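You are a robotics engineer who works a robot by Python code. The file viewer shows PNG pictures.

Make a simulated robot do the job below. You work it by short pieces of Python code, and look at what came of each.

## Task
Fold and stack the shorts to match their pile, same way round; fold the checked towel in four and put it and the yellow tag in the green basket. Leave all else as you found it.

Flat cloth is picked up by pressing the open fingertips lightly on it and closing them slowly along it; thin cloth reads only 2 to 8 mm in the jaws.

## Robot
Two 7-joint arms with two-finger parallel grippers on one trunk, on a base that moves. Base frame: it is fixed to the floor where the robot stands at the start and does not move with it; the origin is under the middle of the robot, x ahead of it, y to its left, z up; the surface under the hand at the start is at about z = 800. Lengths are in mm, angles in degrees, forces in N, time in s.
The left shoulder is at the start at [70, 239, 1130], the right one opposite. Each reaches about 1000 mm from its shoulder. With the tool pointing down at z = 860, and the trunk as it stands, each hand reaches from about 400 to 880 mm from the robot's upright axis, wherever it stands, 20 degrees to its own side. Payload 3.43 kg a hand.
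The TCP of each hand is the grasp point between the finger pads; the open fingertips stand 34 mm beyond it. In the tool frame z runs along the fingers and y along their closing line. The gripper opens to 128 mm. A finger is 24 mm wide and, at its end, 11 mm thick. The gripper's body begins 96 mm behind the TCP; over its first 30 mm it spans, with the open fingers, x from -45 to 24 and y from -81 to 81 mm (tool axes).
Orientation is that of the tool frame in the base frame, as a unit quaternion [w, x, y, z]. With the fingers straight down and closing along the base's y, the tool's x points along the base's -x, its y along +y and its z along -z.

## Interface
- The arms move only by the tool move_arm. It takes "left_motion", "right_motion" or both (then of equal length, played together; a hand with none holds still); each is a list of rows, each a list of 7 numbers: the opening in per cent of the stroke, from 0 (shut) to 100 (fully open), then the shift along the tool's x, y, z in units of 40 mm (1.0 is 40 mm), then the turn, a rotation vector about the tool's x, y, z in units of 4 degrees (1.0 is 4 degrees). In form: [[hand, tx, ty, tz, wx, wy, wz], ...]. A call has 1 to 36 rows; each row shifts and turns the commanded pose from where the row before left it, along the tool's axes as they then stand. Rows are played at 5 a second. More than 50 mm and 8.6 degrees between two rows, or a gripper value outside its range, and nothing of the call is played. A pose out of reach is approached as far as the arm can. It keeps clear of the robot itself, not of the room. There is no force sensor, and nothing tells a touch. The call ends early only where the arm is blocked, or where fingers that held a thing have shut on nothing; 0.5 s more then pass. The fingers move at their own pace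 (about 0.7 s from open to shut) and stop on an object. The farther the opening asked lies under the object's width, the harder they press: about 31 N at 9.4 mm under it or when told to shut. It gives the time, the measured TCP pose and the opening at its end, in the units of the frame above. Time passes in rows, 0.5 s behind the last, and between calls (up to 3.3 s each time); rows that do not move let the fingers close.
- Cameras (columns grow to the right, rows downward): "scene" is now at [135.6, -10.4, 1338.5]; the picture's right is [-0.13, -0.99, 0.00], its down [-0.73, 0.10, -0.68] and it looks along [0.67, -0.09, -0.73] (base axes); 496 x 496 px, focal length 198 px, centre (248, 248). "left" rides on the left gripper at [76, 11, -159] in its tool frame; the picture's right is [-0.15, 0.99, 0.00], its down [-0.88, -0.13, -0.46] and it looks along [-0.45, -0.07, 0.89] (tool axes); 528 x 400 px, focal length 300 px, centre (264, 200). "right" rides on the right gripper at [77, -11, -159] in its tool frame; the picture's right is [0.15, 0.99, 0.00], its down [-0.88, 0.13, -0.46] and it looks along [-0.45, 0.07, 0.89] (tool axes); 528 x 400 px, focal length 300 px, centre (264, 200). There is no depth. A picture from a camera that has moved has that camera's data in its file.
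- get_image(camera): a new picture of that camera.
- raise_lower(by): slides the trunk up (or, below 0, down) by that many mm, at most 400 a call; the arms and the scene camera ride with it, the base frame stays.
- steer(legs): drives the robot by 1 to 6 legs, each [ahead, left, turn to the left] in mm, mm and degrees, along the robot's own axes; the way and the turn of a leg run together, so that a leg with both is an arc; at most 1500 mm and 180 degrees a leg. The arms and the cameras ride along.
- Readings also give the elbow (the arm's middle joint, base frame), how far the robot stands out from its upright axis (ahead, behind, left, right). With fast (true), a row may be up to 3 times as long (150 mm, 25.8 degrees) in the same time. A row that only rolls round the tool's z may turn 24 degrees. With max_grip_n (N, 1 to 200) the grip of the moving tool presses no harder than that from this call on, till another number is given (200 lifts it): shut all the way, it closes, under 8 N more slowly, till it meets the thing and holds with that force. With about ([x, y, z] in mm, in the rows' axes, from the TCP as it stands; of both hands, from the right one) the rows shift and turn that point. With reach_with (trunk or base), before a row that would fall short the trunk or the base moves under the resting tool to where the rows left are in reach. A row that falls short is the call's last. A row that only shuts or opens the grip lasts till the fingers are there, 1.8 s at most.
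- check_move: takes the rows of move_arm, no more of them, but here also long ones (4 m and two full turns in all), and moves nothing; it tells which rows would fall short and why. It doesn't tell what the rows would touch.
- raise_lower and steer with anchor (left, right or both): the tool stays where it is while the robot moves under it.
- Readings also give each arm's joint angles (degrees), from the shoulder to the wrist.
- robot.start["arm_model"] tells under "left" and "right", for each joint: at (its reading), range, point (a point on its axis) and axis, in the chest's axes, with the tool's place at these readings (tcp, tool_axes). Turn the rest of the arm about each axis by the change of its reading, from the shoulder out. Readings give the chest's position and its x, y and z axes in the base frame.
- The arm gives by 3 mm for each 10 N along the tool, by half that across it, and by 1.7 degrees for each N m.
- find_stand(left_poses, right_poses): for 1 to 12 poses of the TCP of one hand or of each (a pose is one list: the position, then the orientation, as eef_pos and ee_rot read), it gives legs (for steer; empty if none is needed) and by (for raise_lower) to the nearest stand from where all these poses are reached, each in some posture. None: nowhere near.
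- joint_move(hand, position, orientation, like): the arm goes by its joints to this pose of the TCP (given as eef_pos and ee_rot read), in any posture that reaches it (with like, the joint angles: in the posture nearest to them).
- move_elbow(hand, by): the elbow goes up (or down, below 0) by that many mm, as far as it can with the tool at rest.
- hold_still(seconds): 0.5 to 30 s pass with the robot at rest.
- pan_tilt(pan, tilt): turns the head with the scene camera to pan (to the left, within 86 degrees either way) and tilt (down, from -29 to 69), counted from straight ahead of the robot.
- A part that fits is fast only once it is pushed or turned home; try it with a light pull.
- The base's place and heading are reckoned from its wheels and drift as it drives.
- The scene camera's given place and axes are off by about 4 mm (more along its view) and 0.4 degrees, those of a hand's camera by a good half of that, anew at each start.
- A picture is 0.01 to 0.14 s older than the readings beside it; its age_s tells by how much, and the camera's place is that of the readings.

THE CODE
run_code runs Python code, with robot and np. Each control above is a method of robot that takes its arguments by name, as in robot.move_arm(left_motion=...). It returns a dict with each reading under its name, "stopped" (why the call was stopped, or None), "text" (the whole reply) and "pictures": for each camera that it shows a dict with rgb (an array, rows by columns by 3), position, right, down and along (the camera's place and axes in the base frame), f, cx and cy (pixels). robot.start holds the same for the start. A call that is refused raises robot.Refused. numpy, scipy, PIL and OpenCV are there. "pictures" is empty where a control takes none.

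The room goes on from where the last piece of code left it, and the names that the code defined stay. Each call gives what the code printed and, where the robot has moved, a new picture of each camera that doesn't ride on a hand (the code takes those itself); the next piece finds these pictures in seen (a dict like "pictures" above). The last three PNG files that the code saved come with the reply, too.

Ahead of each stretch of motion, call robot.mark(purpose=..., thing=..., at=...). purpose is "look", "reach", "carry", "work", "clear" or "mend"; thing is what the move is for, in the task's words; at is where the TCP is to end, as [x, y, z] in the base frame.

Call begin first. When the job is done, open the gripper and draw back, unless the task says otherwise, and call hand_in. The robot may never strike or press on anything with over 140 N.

Request:
begin()

```text
The code runs in /workdir/runs/start0.
time_s: 0.0
left_eef_pos: [584.5, 321.9, 957.1]
left_ee_rot: [0.0, -0.001, 1.0, 0.0]
left_finger_gap: 128.0
left_joint angles: [92.3, 53.6, -82.8, 105.5, 93.6, -98.2, 52.3]
left_elbow: [350.0, 565.0, 1145.0]
right_eef_pos: [667.6, -276.0, 952.6]
right_ee_rot: [0.0, 0.0, 1.0, 0.0]
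right_finger_gap: 128.0
right_joint angles: [91.9, 41.5, -83.3, 88.6, 91.0, -97.7, 47.3]
right_elbow: [412.0, -499.0, 1145.0]
trunk travel left (down, up): [-610.0, 330.0]
robot x, y, heading: [-0.4, -0.7, -0.3]
stands out: [720.0, 300.0, 640.0, 580.0]
chest position: [4.9, 0.3, 1129.4]
chest axes: [[1.0, 0.0, -0.0044], [0.0, 1.0, -0.0003], [0.0044, 0.0003, 1.0]]
head pan, tilt: [-7.7, 47.0]
at 0 s; pictures: scene
```

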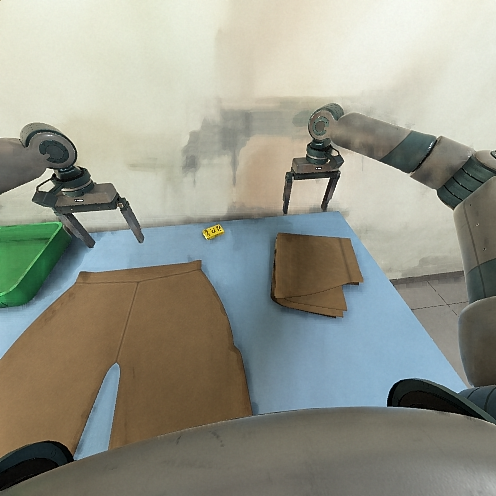

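```python
from PIL import Image
import numpy as np, os
print(os.getcwd())
def save(p,name,s=2):
    im=Image.fromarray(p['rgb']); im=im.resize((im.width*s,im.height*s),Image.LANCZOS); im.save(name)
P={}
for c in ['scene','left','right']:
    r=robot.get_image(camera=c)
    p=r['pictures'][c]; P[c]=p
    print({k:v for k,v in p.items() if k!='rgb'})
    save(p,c+'0.png')
print(robot.start.keys())
print(robot.start['arm_model'])
print(robot.start['text'])
```

```text
/workdir/runs/start0
{'position': array([ 135.6,  -10.4, 1338.5]), 'right': array([-1.334e-01, -9.911e-01,  8.000e-04]), 'down': array([-0.7281,  0.0974, -0.6785]), 'along': array([ 0.6723, -0.0911, -0.7346]), 'f': 198.5, 'cx': 248.0, 'cy': 248.0, 'age_s': 0.023}
{'position': array([ 508. ,  332.3, 1117.4]), 'right': array([ 1.444e-01,  9.895e-01, -6.000e-04]), 'down': array([ 0.882 , -0.1285,  0.4533]), 'along': array([ 0.4484, -0.0659, -0.8914]), 'f': 299.8, 'cx': 264.0, 'cy': 200.0, 'age_s': 0.05}
{'position': array([ 590.2, -287.3, 1111. ]), 'right': array([-0.1466,  0.9892,  0.001 ]), 'down': array([0.8811, 0.1301, 0.4547]), 'along': array([ 0.4497,  0.0676, -0.8907]), 'f': 299.8, 'cx': 264.0, 'cy': 200.0, 'age_s': 0.044}
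dict_keys(['stopped', 'text', 'time_s', 'left_eef_pos', 'left_ee_rot', 'left_finger_gap', 'left_joint angles', 'left_elbow', 'right_eef_pos', 'right_ee_rot', 'right_finger_gap', 'right_joint angles', 'right_elbow', 'trunk travel left (down, up)', 'robot x, y, heading', 'stands out', 'chest position', 'chest axes', 'head pan, tilt', 'pictures', 'arm_model'])
{'left': {'at': [92.28, 53.57, -82.77, 105.47, 93.59, -98.24, 52.32], 'range': [[-66.0, 170.0], [-23.0, 147.0], [-147.0, 147.0], [2.0, 144.0], [-164.0, 164.0], [-115.0, 115.0], [-172.0, 172.0]], 'point': [[65.1, 163.0, 0.7], [65.1, 239.1, 0.7], [141.3, 342.6, 4.1], [345.1, 564.6, 17.3], [435.8, 500.5, 35.4], [574.2, 321.4, 69.3], [574.7, 321.4, 14.3]], 'axis': [[0.0, -1.0, -0.0003], [-0.0441, -0.0003, 0.999], [-0.5933, -0.8046, -0.0264], [0.1449, -0.0745, -0.9866], [-0.6049, 0.7824, -0.148], [-0.7905, -0.6124, -0.0063], [-0.0079, -0.0002, 1.0]], 'slides': [False, False, False, False, False, False, False], 'tcp': [576.1, 321.5, -166.7], 'tool_axes': [[-1.0, -0.0014, -0.0079], [-0.0014, 1.0, 0.0002], [0.0079, 0.0002, -1.0]]}, 'right': {'at': [91.86, 41.5, -83.34, 88.58, 91.05, -97.7, 47.25], 'range': [[-66.0, 170.0], [-23.0, 147.0], [-147.0, 147.0], [2.0, 144.0], [-164.0, 164.0], [-115.0, 115.0], [-172.0, 172.0]], 'point': [[65.1, -163.6, 0.6], [65.1, -239.7, 0.6], [161.2, -324.9, 4.1], [407.0, -499.3, 16.9], [503.3, -443.2, 32.9], [657.0, -276.8, 65.2], [657.5, -276.7, 10.2]], 'axis': [[0.0, -1.0, -0.0003], [0.0369, 0.0003, -0.9993], [0.7485, -0.6626, 0.0274], [-0.1134, -0.0872, 0.9897], [0.6718, 0.7272, 0.1411], [0.734, -0.6792, 0.0058], [0.0092, 0.0013, -1.0]], 'slides': [False, False, False, False, False, False, False], 'tcp': [659.2, -276.4, -170.8], 'tool_axes': [[-1.0, 0.0005, -0.0092], [0.0005, 1.0, 0.0013], [0.0092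, 0.0013, -1.0]]}}
time_s: 0.0
left_eef_pos: [584.5, 321.9, 957.1]
left_ee_rot: [0.0, -0.001, 1.0, 0.0]
left_finger_gap: 128.0
left_joint angles: [92.3, 53.6, -82.8, 105.5, 93.6, -98.2, 52.3]
left_elbow: [350.0, 565.0, 1145.0]
right_eef_pos: [667.6, -276.0, 952.6]
right_ee_rot: [0.0, 0.0, 1.0, 0.0]
right_finger_gap: 128.0
right_joint angles: [91.9, 41.5, -83.3, 88.6, 91.0, -97.7, 47.3]
right_elbow: [412.0, -499.0, 1145.0]
trunk travel left (down, up): [-610.0, 330.0]
robot x, y, heading: [-0.4, -0.7, -0.3]
stands out: [720.0, 300.0, 640.0, 580.0]
chest position: [4.9, 0.3, 1129.4]
chest axes: [[1.0, 0.0, -0.0044], [0.0, 1.0, -0.0003], [0.0044, 0.0003, 1.0]]
head pan, tilt: [-7.7, 47.0]
at 0 s; pictures: scene0.png, left0.png, right0.png
```

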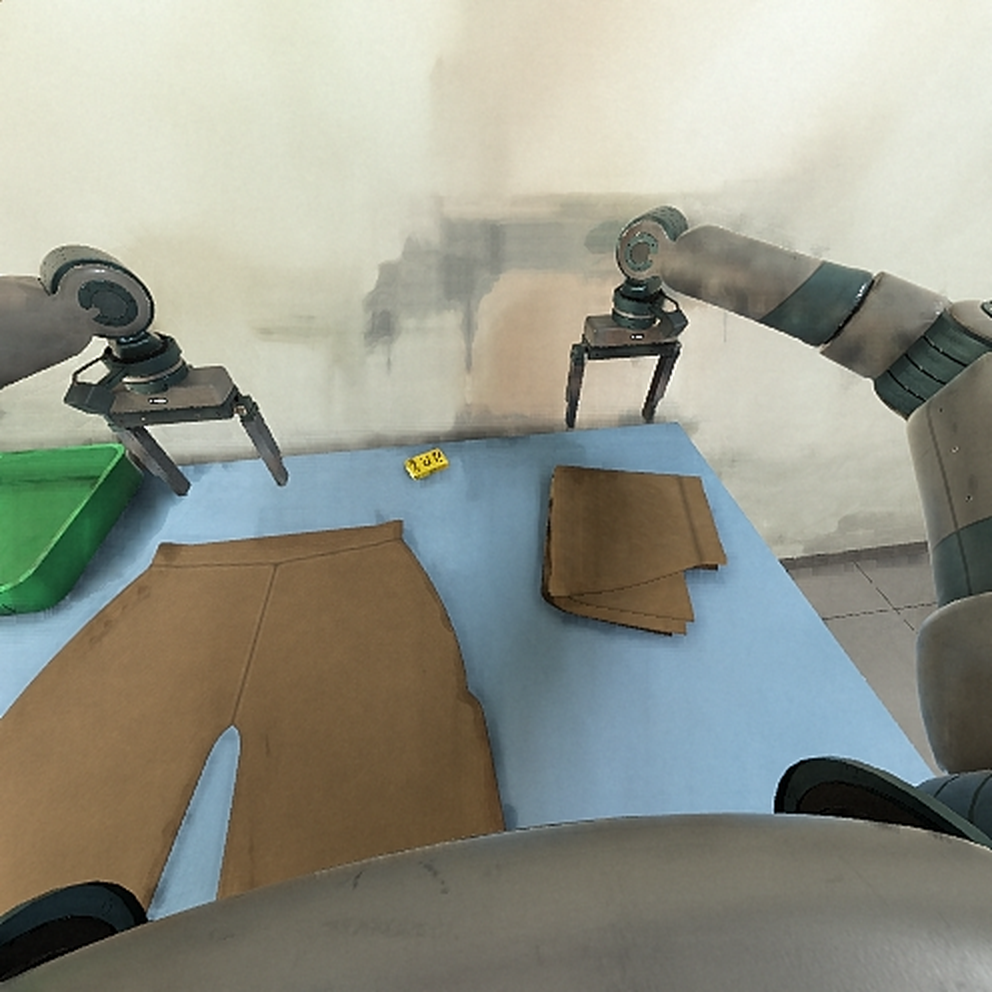

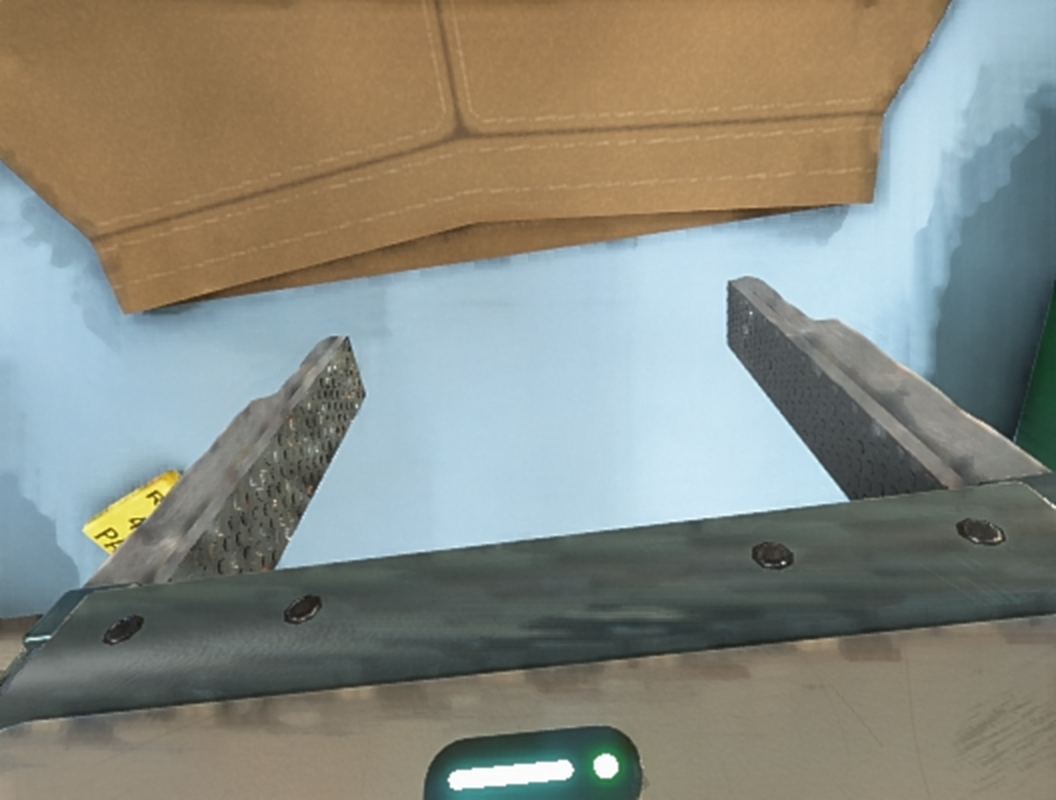

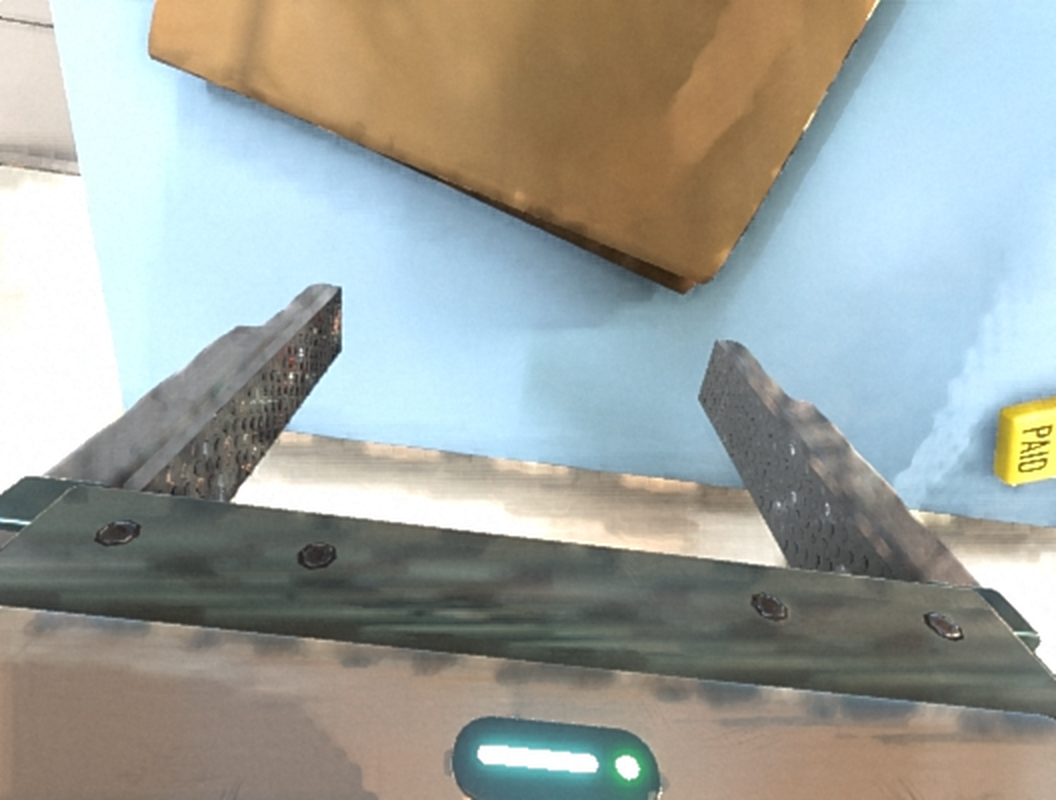

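```python
robot.mark(purpose="look",thing="checked towel and green basket",at=[584,322,957])
r=robot.pan_tilt(pan=42,tilt=50)
print(r['text'])
p=robot.get_image(camera='scene')['pictures']['scene']; P['s1']=p; save(p,'s1.png')
print({k:v for k,v in p.items() if k!='rgb'})
```

```text
time_s: 1.6
left_eef_pos: [584.6, 322.4, 957.1]
left_ee_rot: [-0.001, -0.001, 1.0, 0.0]
left_finger_gap: 128.0
left_joint angles: [92.3, 53.6, -82.8, 105.4, 93.6, -98.3, 52.2]
left_elbow: [350.0, 565.0, 1145.0]
right_eef_pos: [667.7, -275.6, 952.7]
right_ee_rot: [0.0, 0.0, 1.0, 0.0]
right_finger_gap: 128.0
right_joint angles: [91.9, 41.4, -83.3, 88.5, 91.1, -97.7, 47.2]
right_elbow: [412.0, -499.0, 1145.0]
trunk travel left (down, up): [-610.0, 330.0]
robot x, y, heading: [-0.4, -0.7, -0.3]
stands out: [720.0, 300.0, 640.0, 580.0]
chest position: [4.9, 0.3, 1129.4]
chest axes: [[1.0, 0.0, -0.0044], [0.0, 1.0, -0.0003], [0.0044, 0.0003, 1.0]]
head pan, tilt: [42.0, 50.0]
{'position': array([ 113.7,   52.4, 1334.4]), 'right': array([ 0.6685, -0.7437, -0.0027]), 'down': array([-0.5725, -0.5123, -0.6402]), 'along': array([ 0.4747,  0.4295, -0.7682]), 'f': 198.5, 'cx': 248.0, 'cy': 248.0, 'age_s': 0.029}
at 2 s; pictures: scene, s1.png
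```

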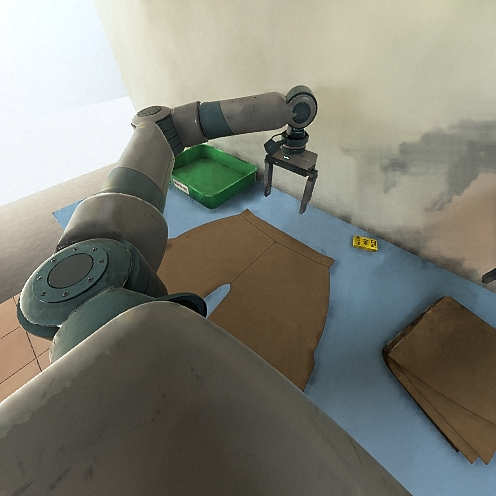

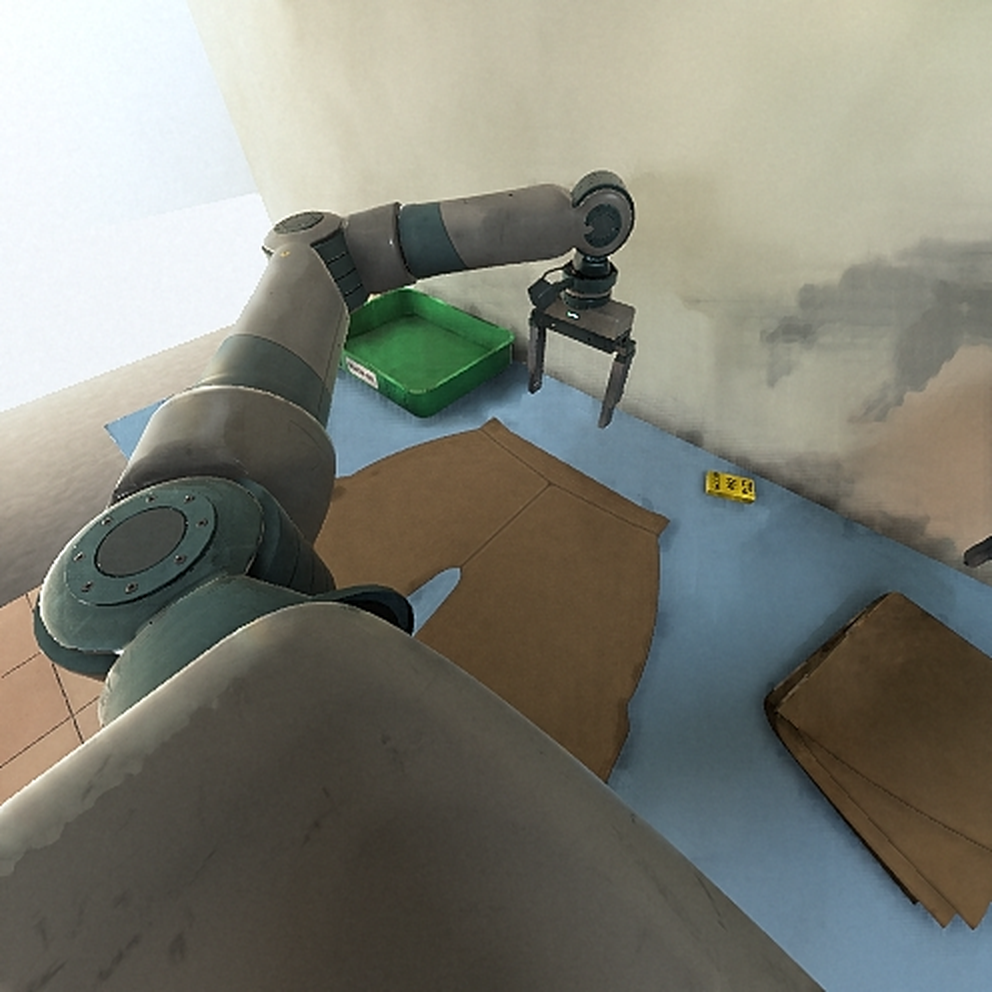

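```python
import cv2
from PIL import ImageDraw
def ray(p,u,v):
    d=p['along']+p['right']*(u-p['cx'])/p['f']+p['down']*(v-p['cy'])/p['f']
    return d/np.linalg.norm(d)
def hit(p,u,v,z=800):
    d=ray(p,u,v); return p['position']+d*(z-p['position'][2])/d[2]
def proj(p,X):
    X=np.asarray(X,float)-p['position']
    w=X@p['along']
    return np.stack([p['cx']+p['f']*(X@p['right'])/w,p['cy']+p['f']*(X@p['down'])/w],-1)
def tri(obs):
    A=np.zeros((3,3));b=np.zeros(3)
    for p,u,v in obs:
        d=ray(p,u,v);M=np.eye(3)-np.outer(d,d);A+=M;b+=M@p['position']
    X=np.linalg.solve(A,b)
    return X,[np.round(proj(p,X)-[u,v],1) for p,u,v in obs]
def ortho(p,name=None,x0=0,x1=900,y0=-700,y1=1100,z=800,s=0.8,grid=100):
    xs=x1-np.arange(int((x1-x0)*s))/s; ys=y1-np.arange(int((y1-y0)*s))/s
    X,Y=np.meshgrid(xs,ys,indexing='ij')
    W=np.stack([X,Y,np.full_like(X,z)],-1)
    uv=proj(p,W).astype(np.float32)
    uv[((W-p['position'])@p['along'])<=1]=-10
    im=cv2.remap(p['rgb'],uv[...,0]-0.5,uv[...,1]-0.5,cv2.INTER_CUBIC)
    I=Image.fromarray(im);D=ImageDraw.Draw(I,'RGBA')
    if grid:
        for x in range(int(np.ceil(x0/grid))*grid,int(x1)+1,grid):
            D.line([(0,(x1-x)*s),(I.width,(x1-x)*s)],fill=(255,255,255,70));D.text((2,(x1-x)*s),str(x),fill=(255,0,0))
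        for y in range(int(np.ceil(y0/grid))*grid,int(y1)+1,grid):
            D.line([((y1-y)*s,0),((y1-y)*s,I.height)],fill=(255,255,255,70));D.text(((y1-y)*s+2,2),str(y),fill=(255,0,0))
    if name: I.save(name)
    return I
ortho(P['scene'],'o0.png');ortho(P['s1'],'o1.png')
print(tri([(P['scene'],401/2,520/2),(P['s1'],669/2,521/2),(P['left'],126/2,314/2)]))
print(tri([(P['scene'],159/2,543/2),(P['s1'],495/2,417/2),(P['left'],873/2,203/2)]))
print(tri([(P['scene'],555/2,465/2),(P['s1'],897/2,591/2),(P['right'],706/2,283/2)]))
print(tri([(P['scene'],701/2,477/2),(P['right'],150/2,57/2)]))
```

```text
(array([585.16124019,  97.77285012, 807.51487258]), [array([-1.3,  0.6]), array([0.1, 1. ]), array([-1.8,  4.2])])
(array([579.5970005 , 479.39963652, 822.40237095]), [array([-2.4, -0.1]), array([-0.7,  0.3]), array([-8.5,  4.5])])
(array([ 658.41378179, -190.48181313,  835.34626912]), [array([-0.3,  0.2]), array([1.1, 1.3]), array([1.7, 2.7])])
(array([ 598.29993702, -446.08366239,  829.32042126]), [array([-1.3,  0.2]), array([-6. , -2.6])])
at 2 s; pictures: o0.png, o1.png
```

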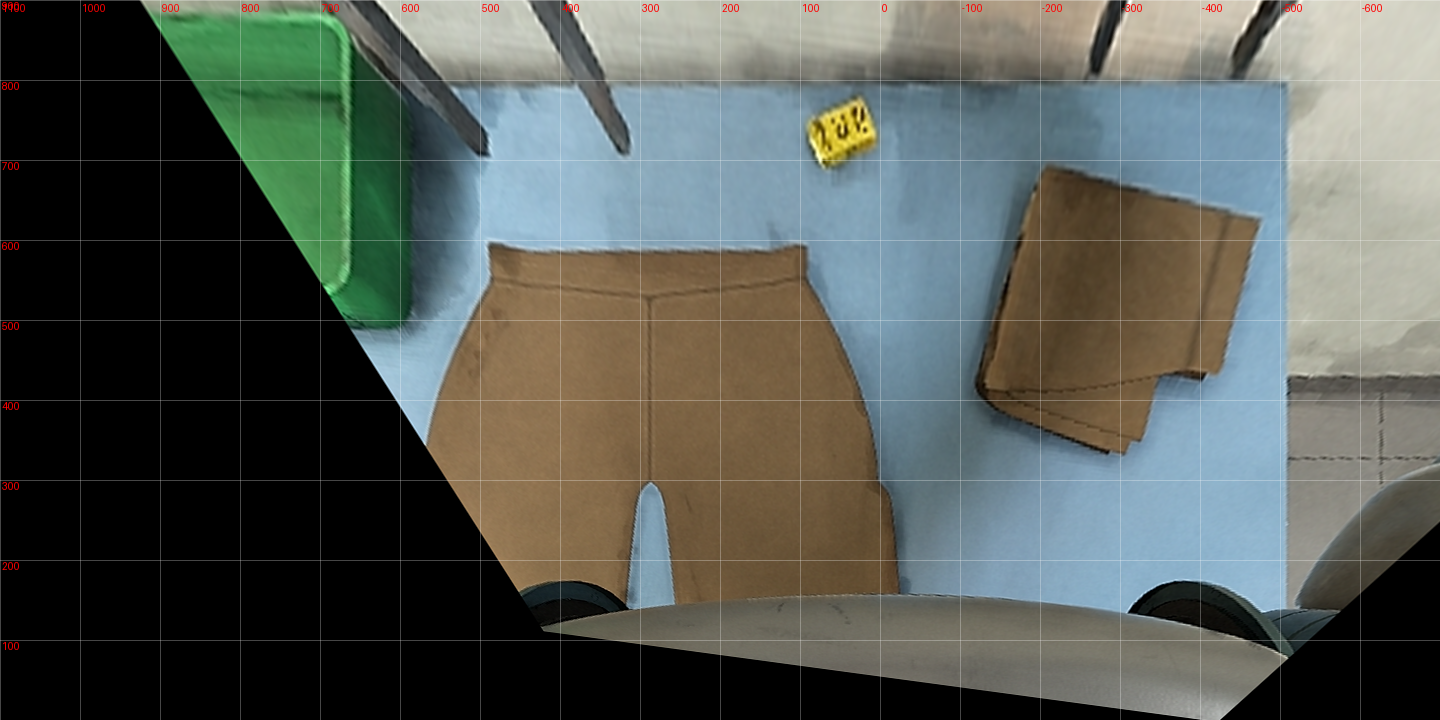

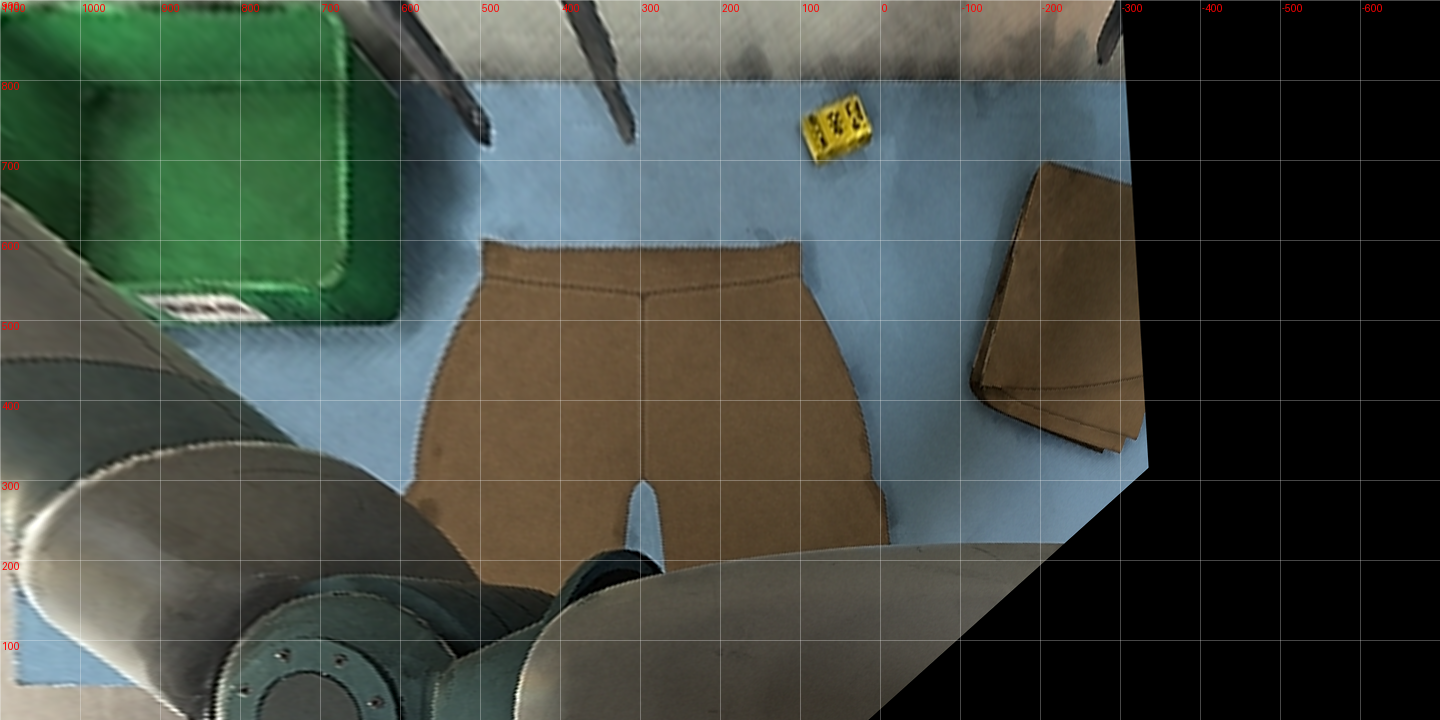

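```python
def crop(p,box,name,s=6):
    im=Image.fromarray(p['rgb']).crop(box); im=im.resize((im.width*s,im.height*s),Image.LANCZOS); im.save(name); return im
ims=[robot.get_image(camera='scene')['pictures']['scene']['rgb'].astype(float) for i in range(3)]
print(np.abs(ims[0]-ims[1]).mean())
def gam(p,g=0.7):
    q=dict(p); q['rgb']=(255*(p['rgb']/255.)**g).astype(np.uint8); return q
crop(gam(P['scene']),(255,215,385,335),'c0.png',8)
crop(gam(P['s1']),(370,280,496,480),'c1.png',5)
```

```text
1.401091798907388
at 2 s; pictures: c0.png, c1.png
```

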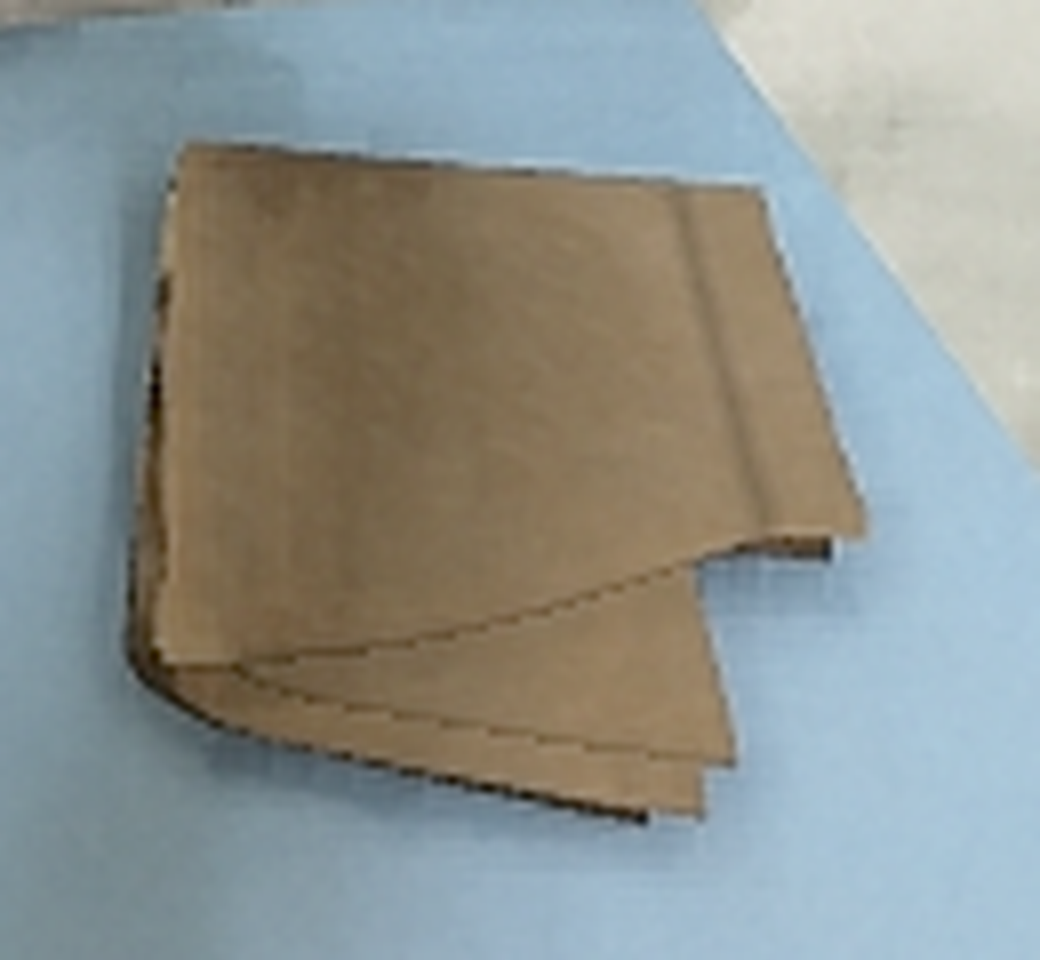

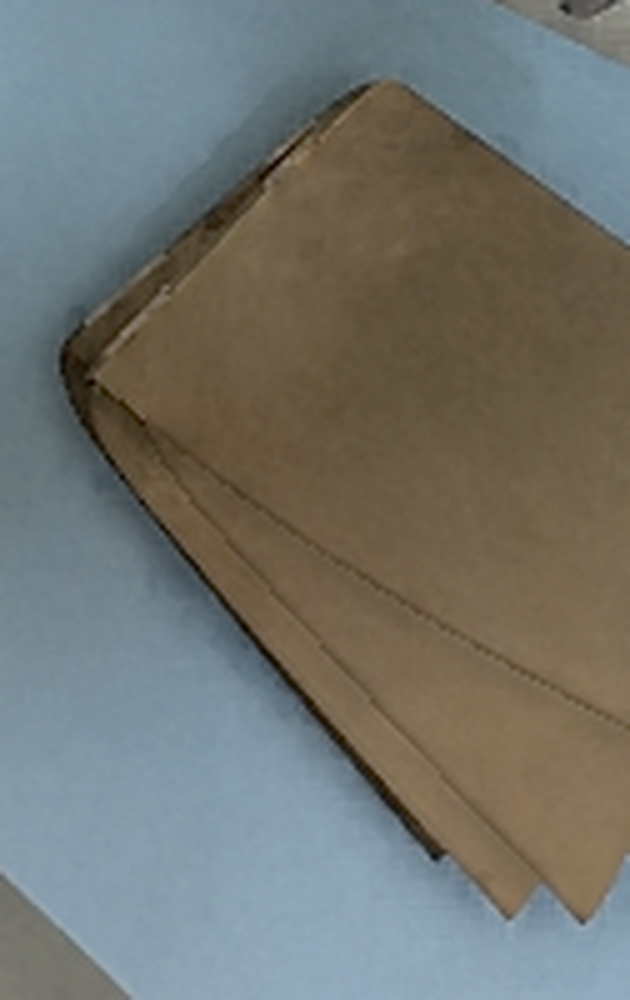

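```python
from scipy.spatial.transform import Rotation as Rot, Slerp
def q2R(q): return Rot.from_quat([q[1],q[2],q[3],q[0]])
def R2q(R):
    x,y,z,w=R.as_quat(); return [w,x,y,z]
DOWN=q2R([0,0,1,0])
def Rz(a): return Rot.from_euler('z',a,degrees=True)
def Rx(a): return Rot.from_euler('x',a,degrees=True)
def Ry(a): return Rot.from_euler('y',a,degrees=True)
def ori(yaw=0,rx=0,ry=0): return Ry(ry)*Rx(rx)*Rz(yaw)*DOWN
ST={'r':r}
def pose(h,r=None):
    r=r or ST['r']; return np.array(r[h+'_eef_pos'],float),q2R(r[h+'_ee_rot'])
def rows_from(p0,R0,wps):
    rows=[]
    for p,R,g in wps:
        p=np.asarray(p,float)
        t=R0.inv().apply(p-p0)/40; w=np.degrees((R0.inv()*R).as_rotvec())/4
        rows.append([float(np.clip(g/1.28,0,100))]+t.tolist()+w.tolist()); p0,R0=p,R
    return rows
def virt(C,th,p,R):
    # pose given in the world, for a robot standing at C, th -> the equal pose for the robot as it stands now
    x,y,h=ST['r']['robot x, y, heading']
    T=Rz(h-th); return T.apply(np.asarray(p,float)-[C[0],C[1],0])+[x,y,0],T*R
def test(seqL,seqR,show=True):
    a=rows_from(*pose('left'),seqL) if seqL else None; b=rows_from(*pose('right'),seqR) if seqR else None
    k={}
    if a:k['left_motion']=a
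    if b:k['right_motion']=b
    o=robot.check_move(**k)
    if show: print(o['text'])
    return o
def foldtest(C0,C1,th,tilt=35,yawL=90,yawR=0):
    L=[];Rr=[]
    for C,w,hh,t in [(C0,(570,460,900),(135,580,900),0),(C0,(570,460,834),(135,580,834),0),(C0,(570,430,920),(135,450,980),0),(C1,(570,160,920),(135,180,980),-10),(C1,(570,120,840),(135,-10,840),-tilt)]:
        L.append((*virt(C,th,hh,ori(yawL,-t)),50));Rr.append((*virt(C,th,w,ori(yawR,-t)),50))
    print(C0,C1,th,tilt,yawL,yawR);return test(L,Rr)
print(ori(0,35).apply([0,0,1]))
o=foldtest((-170,100),(-170,-170),45,35,0,0)
o=foldtest((-170,100),(-170,-170),45,0,0,0)
o=foldtest((-200,200),(-200,-70),35,0,0,0)
o=foldtest((-200,200),(-200,-70),35,35,0,0)
```

```text
[ 0.          0.57357644 -0.81915204]
(-170, 100) (-170, -170) 45 35 0 0
every row is in reach
(-170, 100) (-170, -170) 45 0 0 0
every row is in reach
(-200, 200) (-200, -70) 35 0 0 0
every row is in reach
(-200, 200) (-200, -70) 35 35 0 0
left hand would fall short: row 5 (row 5: joint 2, 6 at its end (1 is at the shoulder); short by 28.0 mm and 3.0 degrees; no clear posture reaches the last pose from here; it does with the base -100.0 mm ahead and 0.0 to the left; it does with the tool turned by [-12.0, 9.0, 0.0] degrees about the base axes; with reach_with the robot looks for a place from which the rows are in reach)
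at 2 s; pictures: scene
```

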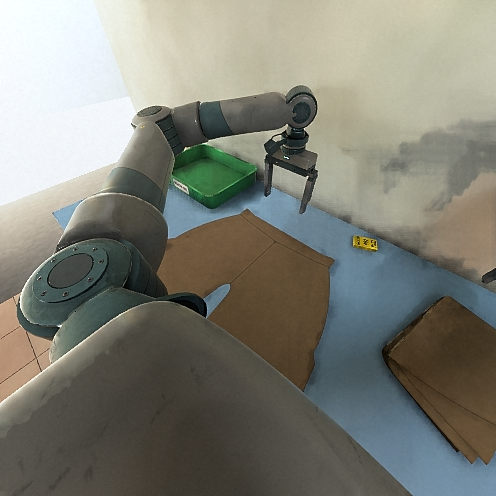

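```python
for C0,C1,th in [((-170,100),(-170,-200),45),((-200,100),(-200,-200),40),((-200,150),(-200,-150),35),((-220,150),(-220,-150),30)]:
    for t in (0,-20,-35,-50):
        o=foldtest(C0,C1,th,t,0,0)
```

```text
(-170, 100) (-170, -200) 45 0 0 0
every row is in reach
(-170, 100) (-170, -200) 45 -20 0 0
every row is in reach
(-170, 100) (-170, -200) 45 -35 0 0
right hand would fall short: row 5 (row 5: the arm is stretched; short by 9.0 mm and 5.0 degrees; no clear posture reaches the last pose from here; it does with the base 100.0 mm ahead and 0.0 to the left; it does with the tool turned by [21.0, -21.0, 0.0] degrees about the base axes; with reach_with the robot looks for a place from which the rows are in reach)
(-170, 100) (-170, -200) 45 -50 0 0
right hand would fall short: row 5 (row 5: the arm is stretched; short by 31.0 mm and 21.0 degrees; no clear posture reaches the last pose from here; it does with the base 100.0 mm ahead and 0.0 to the left and the trunk moved by -150.0; it does with the tool turned by [5.0, -25.0, 16.0] degrees about the base axes; with reach_with the robot looks for a place from which the rows are in reach)
(-200, 100) (-200, -200) 40 0 0 0
every row is in reach
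(-200, 100) (-200, -200) 40 -20 0 0
right hand would fall short: row 5 (row 5: the arm is stretched; short by 14.0 mm and 5.0 degrees; no clear posture reaches the last pose from here; it does with the base 100.0 mm ahead and 0.0 to the left; it does with the tool turned by [23.0, -19.0, 0.0] degrees about the base axes; with reach_with the robot looks for a place from which the rows are in reach)
(-200, 100) (-200, -200) 40 -35 0 0
right hand would fall short: row 5 (row 5: the arm is stretched; short by 44.0 mm and 23.0 degrees; no clear posture reaches the last pose from here; it does with the base 200.0 mm ahead and 0.0 to the left; it does with the tool turned by [5.0, -27.0, 12.0] degrees about the base axes; with reach_with the robot looks for a place from which the rows are in reach)
(-200, 100) (-200, -200) 40 -50 0 0
right hand would fall short: row 5 (row 5: the arm is stretched; short by 58.0 mm and 39.0 degrees; no clear posture reaches the last pose from here; it does with the base 200.0 mm ahead and 0.0 to the left; with reach_with the robot looks for a place from which the rows are in reach)
(-200, 150) (-200, -150) 35 0 0 0
every row is in reach
(-200, 150) (-200, -150) 35 -20 0 0
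every row is in reach
(-200, 150) (-200, -150) 35 -35 0 0
right hand would fall short: row 5 (row 5: the arm is stretched; short by 34.0 mm and 17.0 degrees; no clear posture reaches the last pose from here; it does with the base 100.0 mm ahead and 0.0 to the left; it does with the tool turned by [7.0, -26.0, 12.0] degrees about the base axes; with reach_with the robot looks for a place from which the rows are in reach)
(-200, 150) (-200, -150) 35 -50 0 0
right hand would fall short: row 5 (row 5: the arm is stretched; short by 50.0 mm and 34.0 degrees; no clear posture reaches the last pose from here; it does with the base 200.0 mm ahead and 0.0 to the left; with reach_with the robot looks for a place from which the rows are in reach)
(-220, 150) (-220, -150) 30 0 0 0
right hand would fall short: row 1, 2, 3 (row 1: the arm is stretched; short by 7.0 mm and 1.0 degrees; another posture of the arm reaches the last pose; with reach_with the robot looks for a place from which the rows are in reach)
(-220, 150) (-220, -150) 30 -20 0 0
right hand would fall short: row 1, 2, 3, 5 (row 1: the arm is stretched; short by 7.0 mm and 1.0 degrees; no clear posture reaches the last pose from here; it does with the base 100.0 mm ahead and 0.0 to the left; it does with the tool turned by [8.0, -28.0, 7.0] degrees about the base axes; with reach_with the robot looks for a place from which the rows are in reach)
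(-220, 150) (-220, -150) 30 -35 0 0
right hand would fall short: row 1, 2, 3, 5 (row 1: the arm is stretched; short by 7.0 mm and 1.0 degrees; no clear posture reaches the last pose from here; it does with the base 200.0 mm ahead and 0.0 to the left; with reach_with the robot looks for a place from which the rows are in reach)
(-220, 150) (-220, -150) 30 -50 0 0
right hand would fall short: row 1, 2, 3, 5 (row 1: the arm is stretched; short by 7.0 mm and 1.0 degrees; no clear posture reaches the last pose from here; it does with the base 200.0 mm ahead and 0.0 to the left; with reach_with the robot looks for a place from which the rows are in reach)
at 2 s; pictures: scene
```

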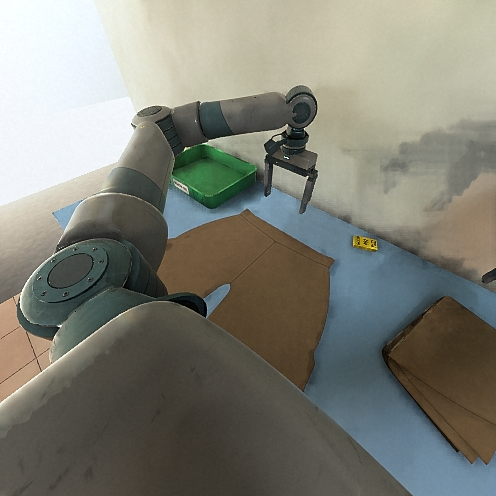

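```python
for C0,C1,th in [((-130,100),(-130,-200),45),((-130,100),(-130,-170),45),((-150,100),(-150,-200),45),((-130,130),(-130,-170),40),((-150,130),(-150,-170),40),((-100,100),(-100,-170),45)]:
    for t in (-30,-45):
        o=foldtest(C0,C1,th,t,0,0)
```

```text
(-130, 100) (-130, -200) 45 -30 0 0
every row is in reach
(-130, 100) (-130, -200) 45 -45 0 0
right hand would fall short: row 5 (row 5: joint 6 at its end (1 is at the shoulder); short by 8.0 mm and 5.0 degrees; no clear posture reaches the last pose from here; it does with the base 100.0 mm ahead and 0.0 to the left; it does with the tool turned by [21.0, -21.0, 0.0] degrees about the base axes; with reach_with the robot looks for a place from which the rows are in reach)
(-130, 100) (-130, -170) 45 -30 0 0
every row is in reach
(-130, 100) (-130, -170) 45 -45 0 0
every row is in reach
(-150, 100) (-150, -200) 45 -30 0 0
every row is in reach
(-150, 100) (-150, -200) 45 -45 0 0
right hand would fall short: row 5 (row 5: the arm is stretched; short by 17.0 mm and 10.0 degrees; no clear posture reaches the last pose from here; it does with the base 100.0 mm ahead and 0.0 to the left; it does with the tool turned by [21.0, -21.0, 0.0] degrees about the base axes; with reach_with the robot looks for a place from which the rows are in reach)
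(-130, 130) (-130, -170) 40 -30 0 0
every row is in reach
(-130, 130) (-130, -170) 40 -45 0 0
right hand would fall short: row 5 (row 5: joint 6 at its end (1 is at the shoulder); short by 6.0 mm and 4.0 degrees; no clear posture reaches the last pose from here; it does with the base 100.0 mm ahead and 0.0 to the left; it does with the tool turned by [23.0, -19.0, 0.0] degrees about the base axes; with reach_with the robot looks for a place from which the rows are in reach)
(-150, 130) (-150, -170) 40 -30 0 0
every row is in reach
(-150, 130) (-150, -170) 40 -45 0 0
right hand would fall short: row 5 (row 5: the arm is stretched; short by 16.0 mm and 10.0 degrees; no clear posture reaches the last pose from here; it does with the base 100.0 mm ahead and 0.0 to the left; it does with the tool turned by [23.0, -19.0, 0.0] degrees about the base axes; with reach_with the robot looks for a place from which the rows are in reach)
(-100, 100) (-100, -170) 45 -30 0 0
every row is in reach
(-100, 100) (-100, -170) 45 -45 0 0
every row is in reach
at 2 s; pictures: scene
```

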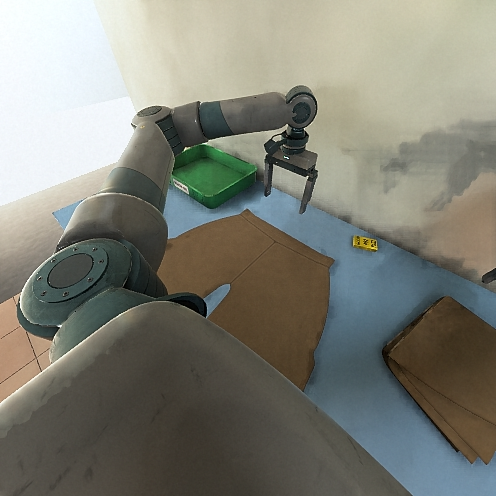

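```python
def leg_to(x,y,th):
    x0,y0,h0=ST['r']['robot x, y, heading']; d=th-h0
    v=Rz(-h0-d/2).apply([x-x0,y-y0,0]); k=1 if abs(d)<1e-3 else 2*np.sin(np.radians(d/2))/np.radians(d)
    return [float(v[0]/k),float(v[1]/k),float(d)]
def short(r):
    for k in ['stopped','time_s','left_eef_pos','left_ee_rot','left_finger_gap','right_eef_pos','right_ee_rot','right_finger_gap','robot x, y, heading','chest position','left_elbow','right_elbow']:
        print(k,r.get(k),end=' | ')
    print()
def shot(c,key=None,s=2):
    r=robot.get_image(camera=c); p=r['pictures'][c]
    if key: P[key]=p; save(p,key+'.png',s)
    return p
robot.mark(purpose="reach",thing="shorts",at=[50,740,957])
l=leg_to(-140,100,45);print(l)
r=robot.steer(legs=[l]);ST['r']=r;print(r['text'])
r=robot.pan_tilt(pan=5,tilt=52);ST['r']=r
p=shot('scene','s2');ortho(p,'o2.png',x0=-200)
p=shot('left','l2')
```

```text
[-93.22982933274456, 150.09904515798377, 45.3]
time_s: 4.1
left_eef_pos: [55.7, 738.9, 957.1]
left_ee_rot: [-0.001, -0.379, 0.925, 0.0]
left_finger_gap: 128.0
left_joint angles: [92.2, 53.5, -82.8, 105.4, 93.6, -98.2, 52.2]
left_elbow: [-283.0, 748.0, 1145.0]
right_eef_pos: [534.1, 370.7, 951.8]
right_ee_rot: [-0.001, -0.379, 0.926, 0.0]
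right_finger_gap: 128.0
right_joint angles: [91.9, 41.5, -83.4, 88.4, 91.1, -97.8, 47.2]
right_elbow: [507.0, 33.0, 1145.0]
trunk travel left (down, up): [-610.0, 330.0]
robot x, y, heading: [-137.6, 101.4, 44.7]
stands out: [720.0, 300.0, 640.0, 580.0]
chest position: [-132.2, 103.1, 1129.4]
chest axes: [[0.7128, 0.7013, -0.0048], [-0.7013, 0.7128, 0.0008], [0.004, 0.0028, 1.0]]
head pan, tilt: [42.0, 50.0]
at 6 s; pictures: scene, s2.png, o2.png, l2.png
```

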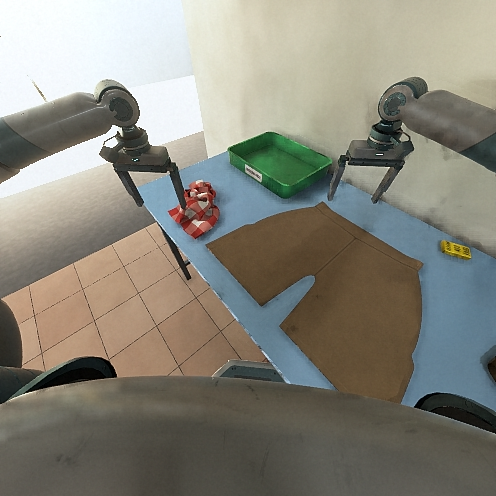

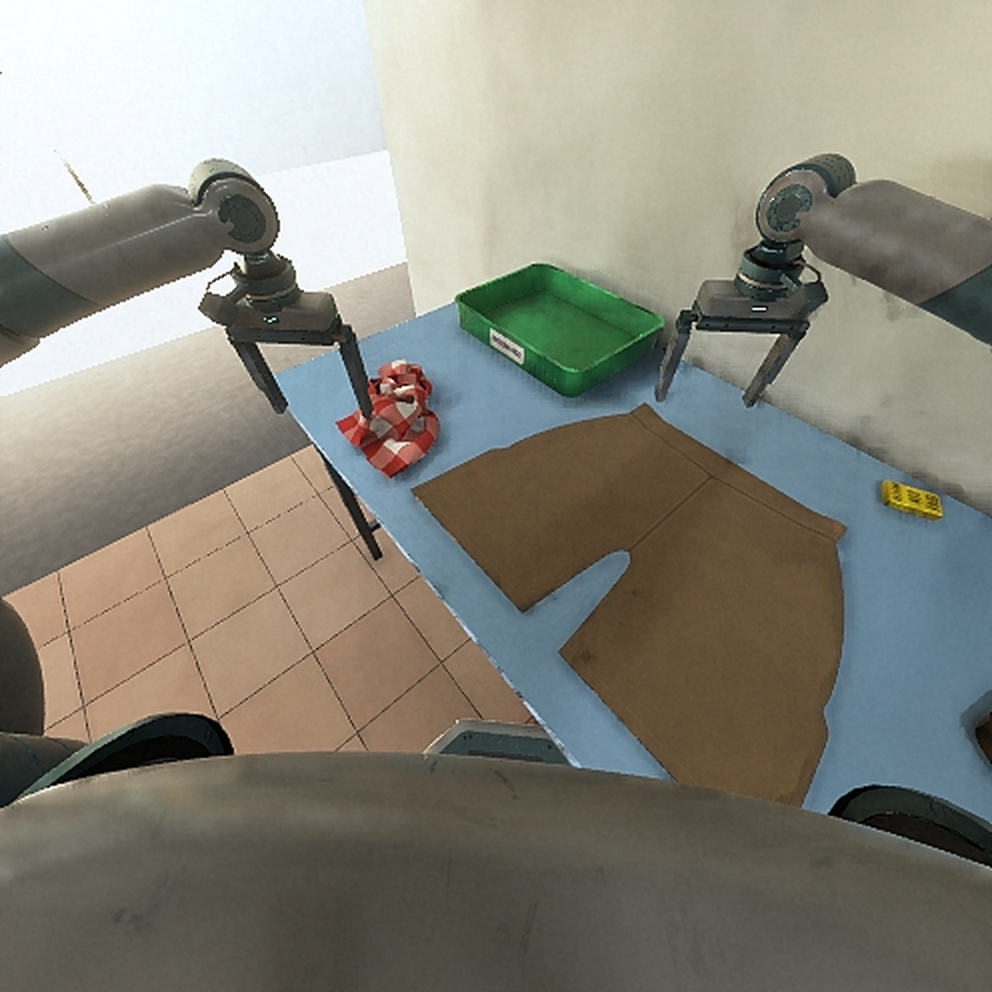

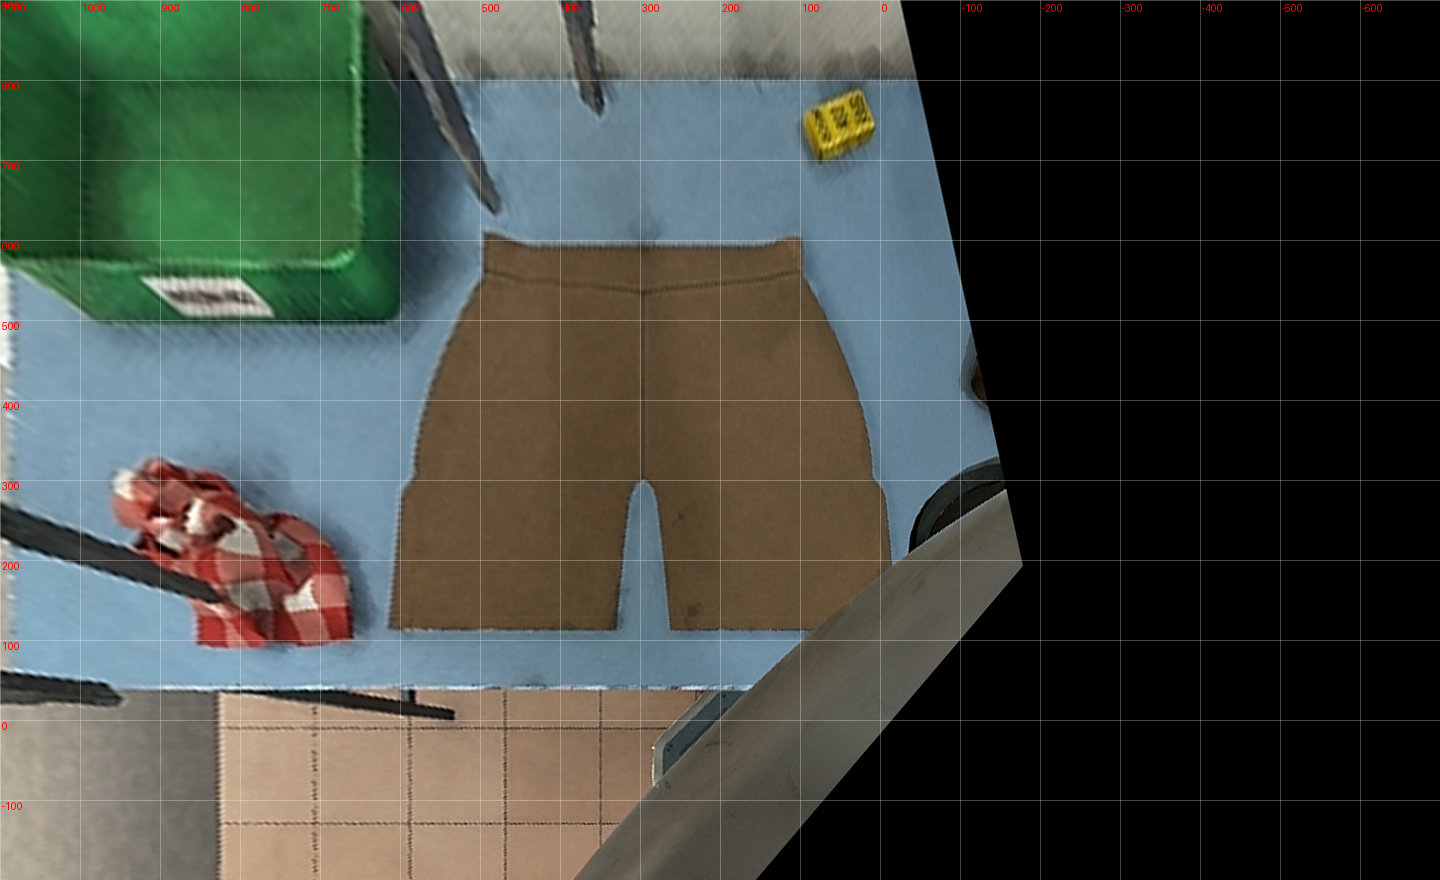

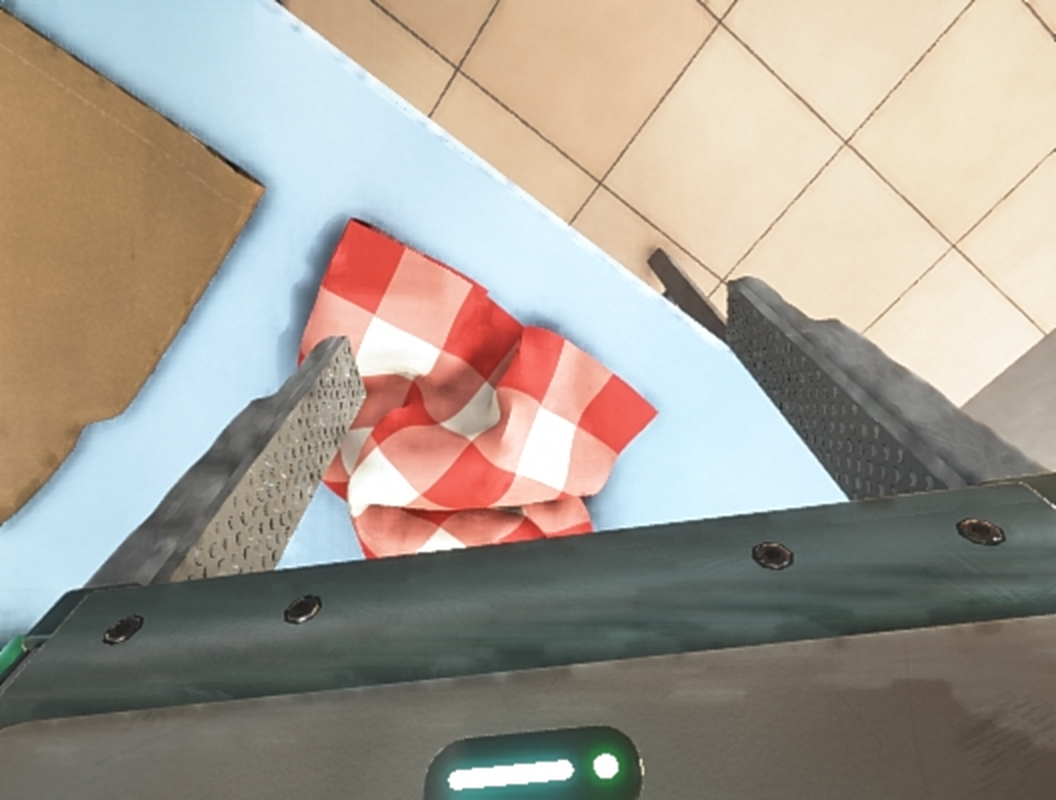

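```python
p=shot('right','r2')
ortho(P['l2'],'o3.png',x0=0,x1=400,y0=450,y1=950,s=2,grid=50)
ortho(P['r2'],'o4.png',x0=400,x1=800,y0=200,y1=700,s=2,grid=50)
print('hem corner',tri([(P['s2'],412/2,491/2),(P['l2'],266/2,187/2)]))
print('towel c1',tri([(P['s2'],391/2,478/2),(P['l2'],350/2,218/2)]))
print('towel c2',tri([(P['s2'],335/2,424/2),(P['l2'],658/2,410/2)]))
print('crotch',tri([(P['s2'],627/2,550/2),(P['scene'],233/2,725/2),(P['s1'],460/2,567/2)]))
print('seam T',tri([(P['s2'],712/2,477/2),(P['scene'],277/2,564/2),(P['s1'],550/2,485/2),(P['left'],460/2,133/2)]))
```

```text
hem corner (array([109.8636985 , 610.32574764, 798.40758229]), [array([-1.2,  1.2]), array([-2.8,  4.9])])
towel c1 (array([ 95.96185547, 652.99648923, 805.25401545]), [array([-1.2,  1.1]), array([-2.9,  4.8])])
towel c2 (array([ 89.70594115, 860.77950411, 790.4984093 ]), [array([-1. ,  0.8]), array([-2.3,  3.4])])
crotch (array([305.84663601, 299.73580799, 788.71395975]), [array([-0.2,  1.3]), array([-2.4, -1.4]), array([0.6, 0.8])])
seam T (array([523.49386805, 293.05154272, 805.31809016]), [array([-0.3,  0.9]), array([-2.6,  0.6]), array([0.2, 0.1]), array([-3.9,  5.6])])
at 6 s; pictures: r2.png, o3.png, o4.png
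```

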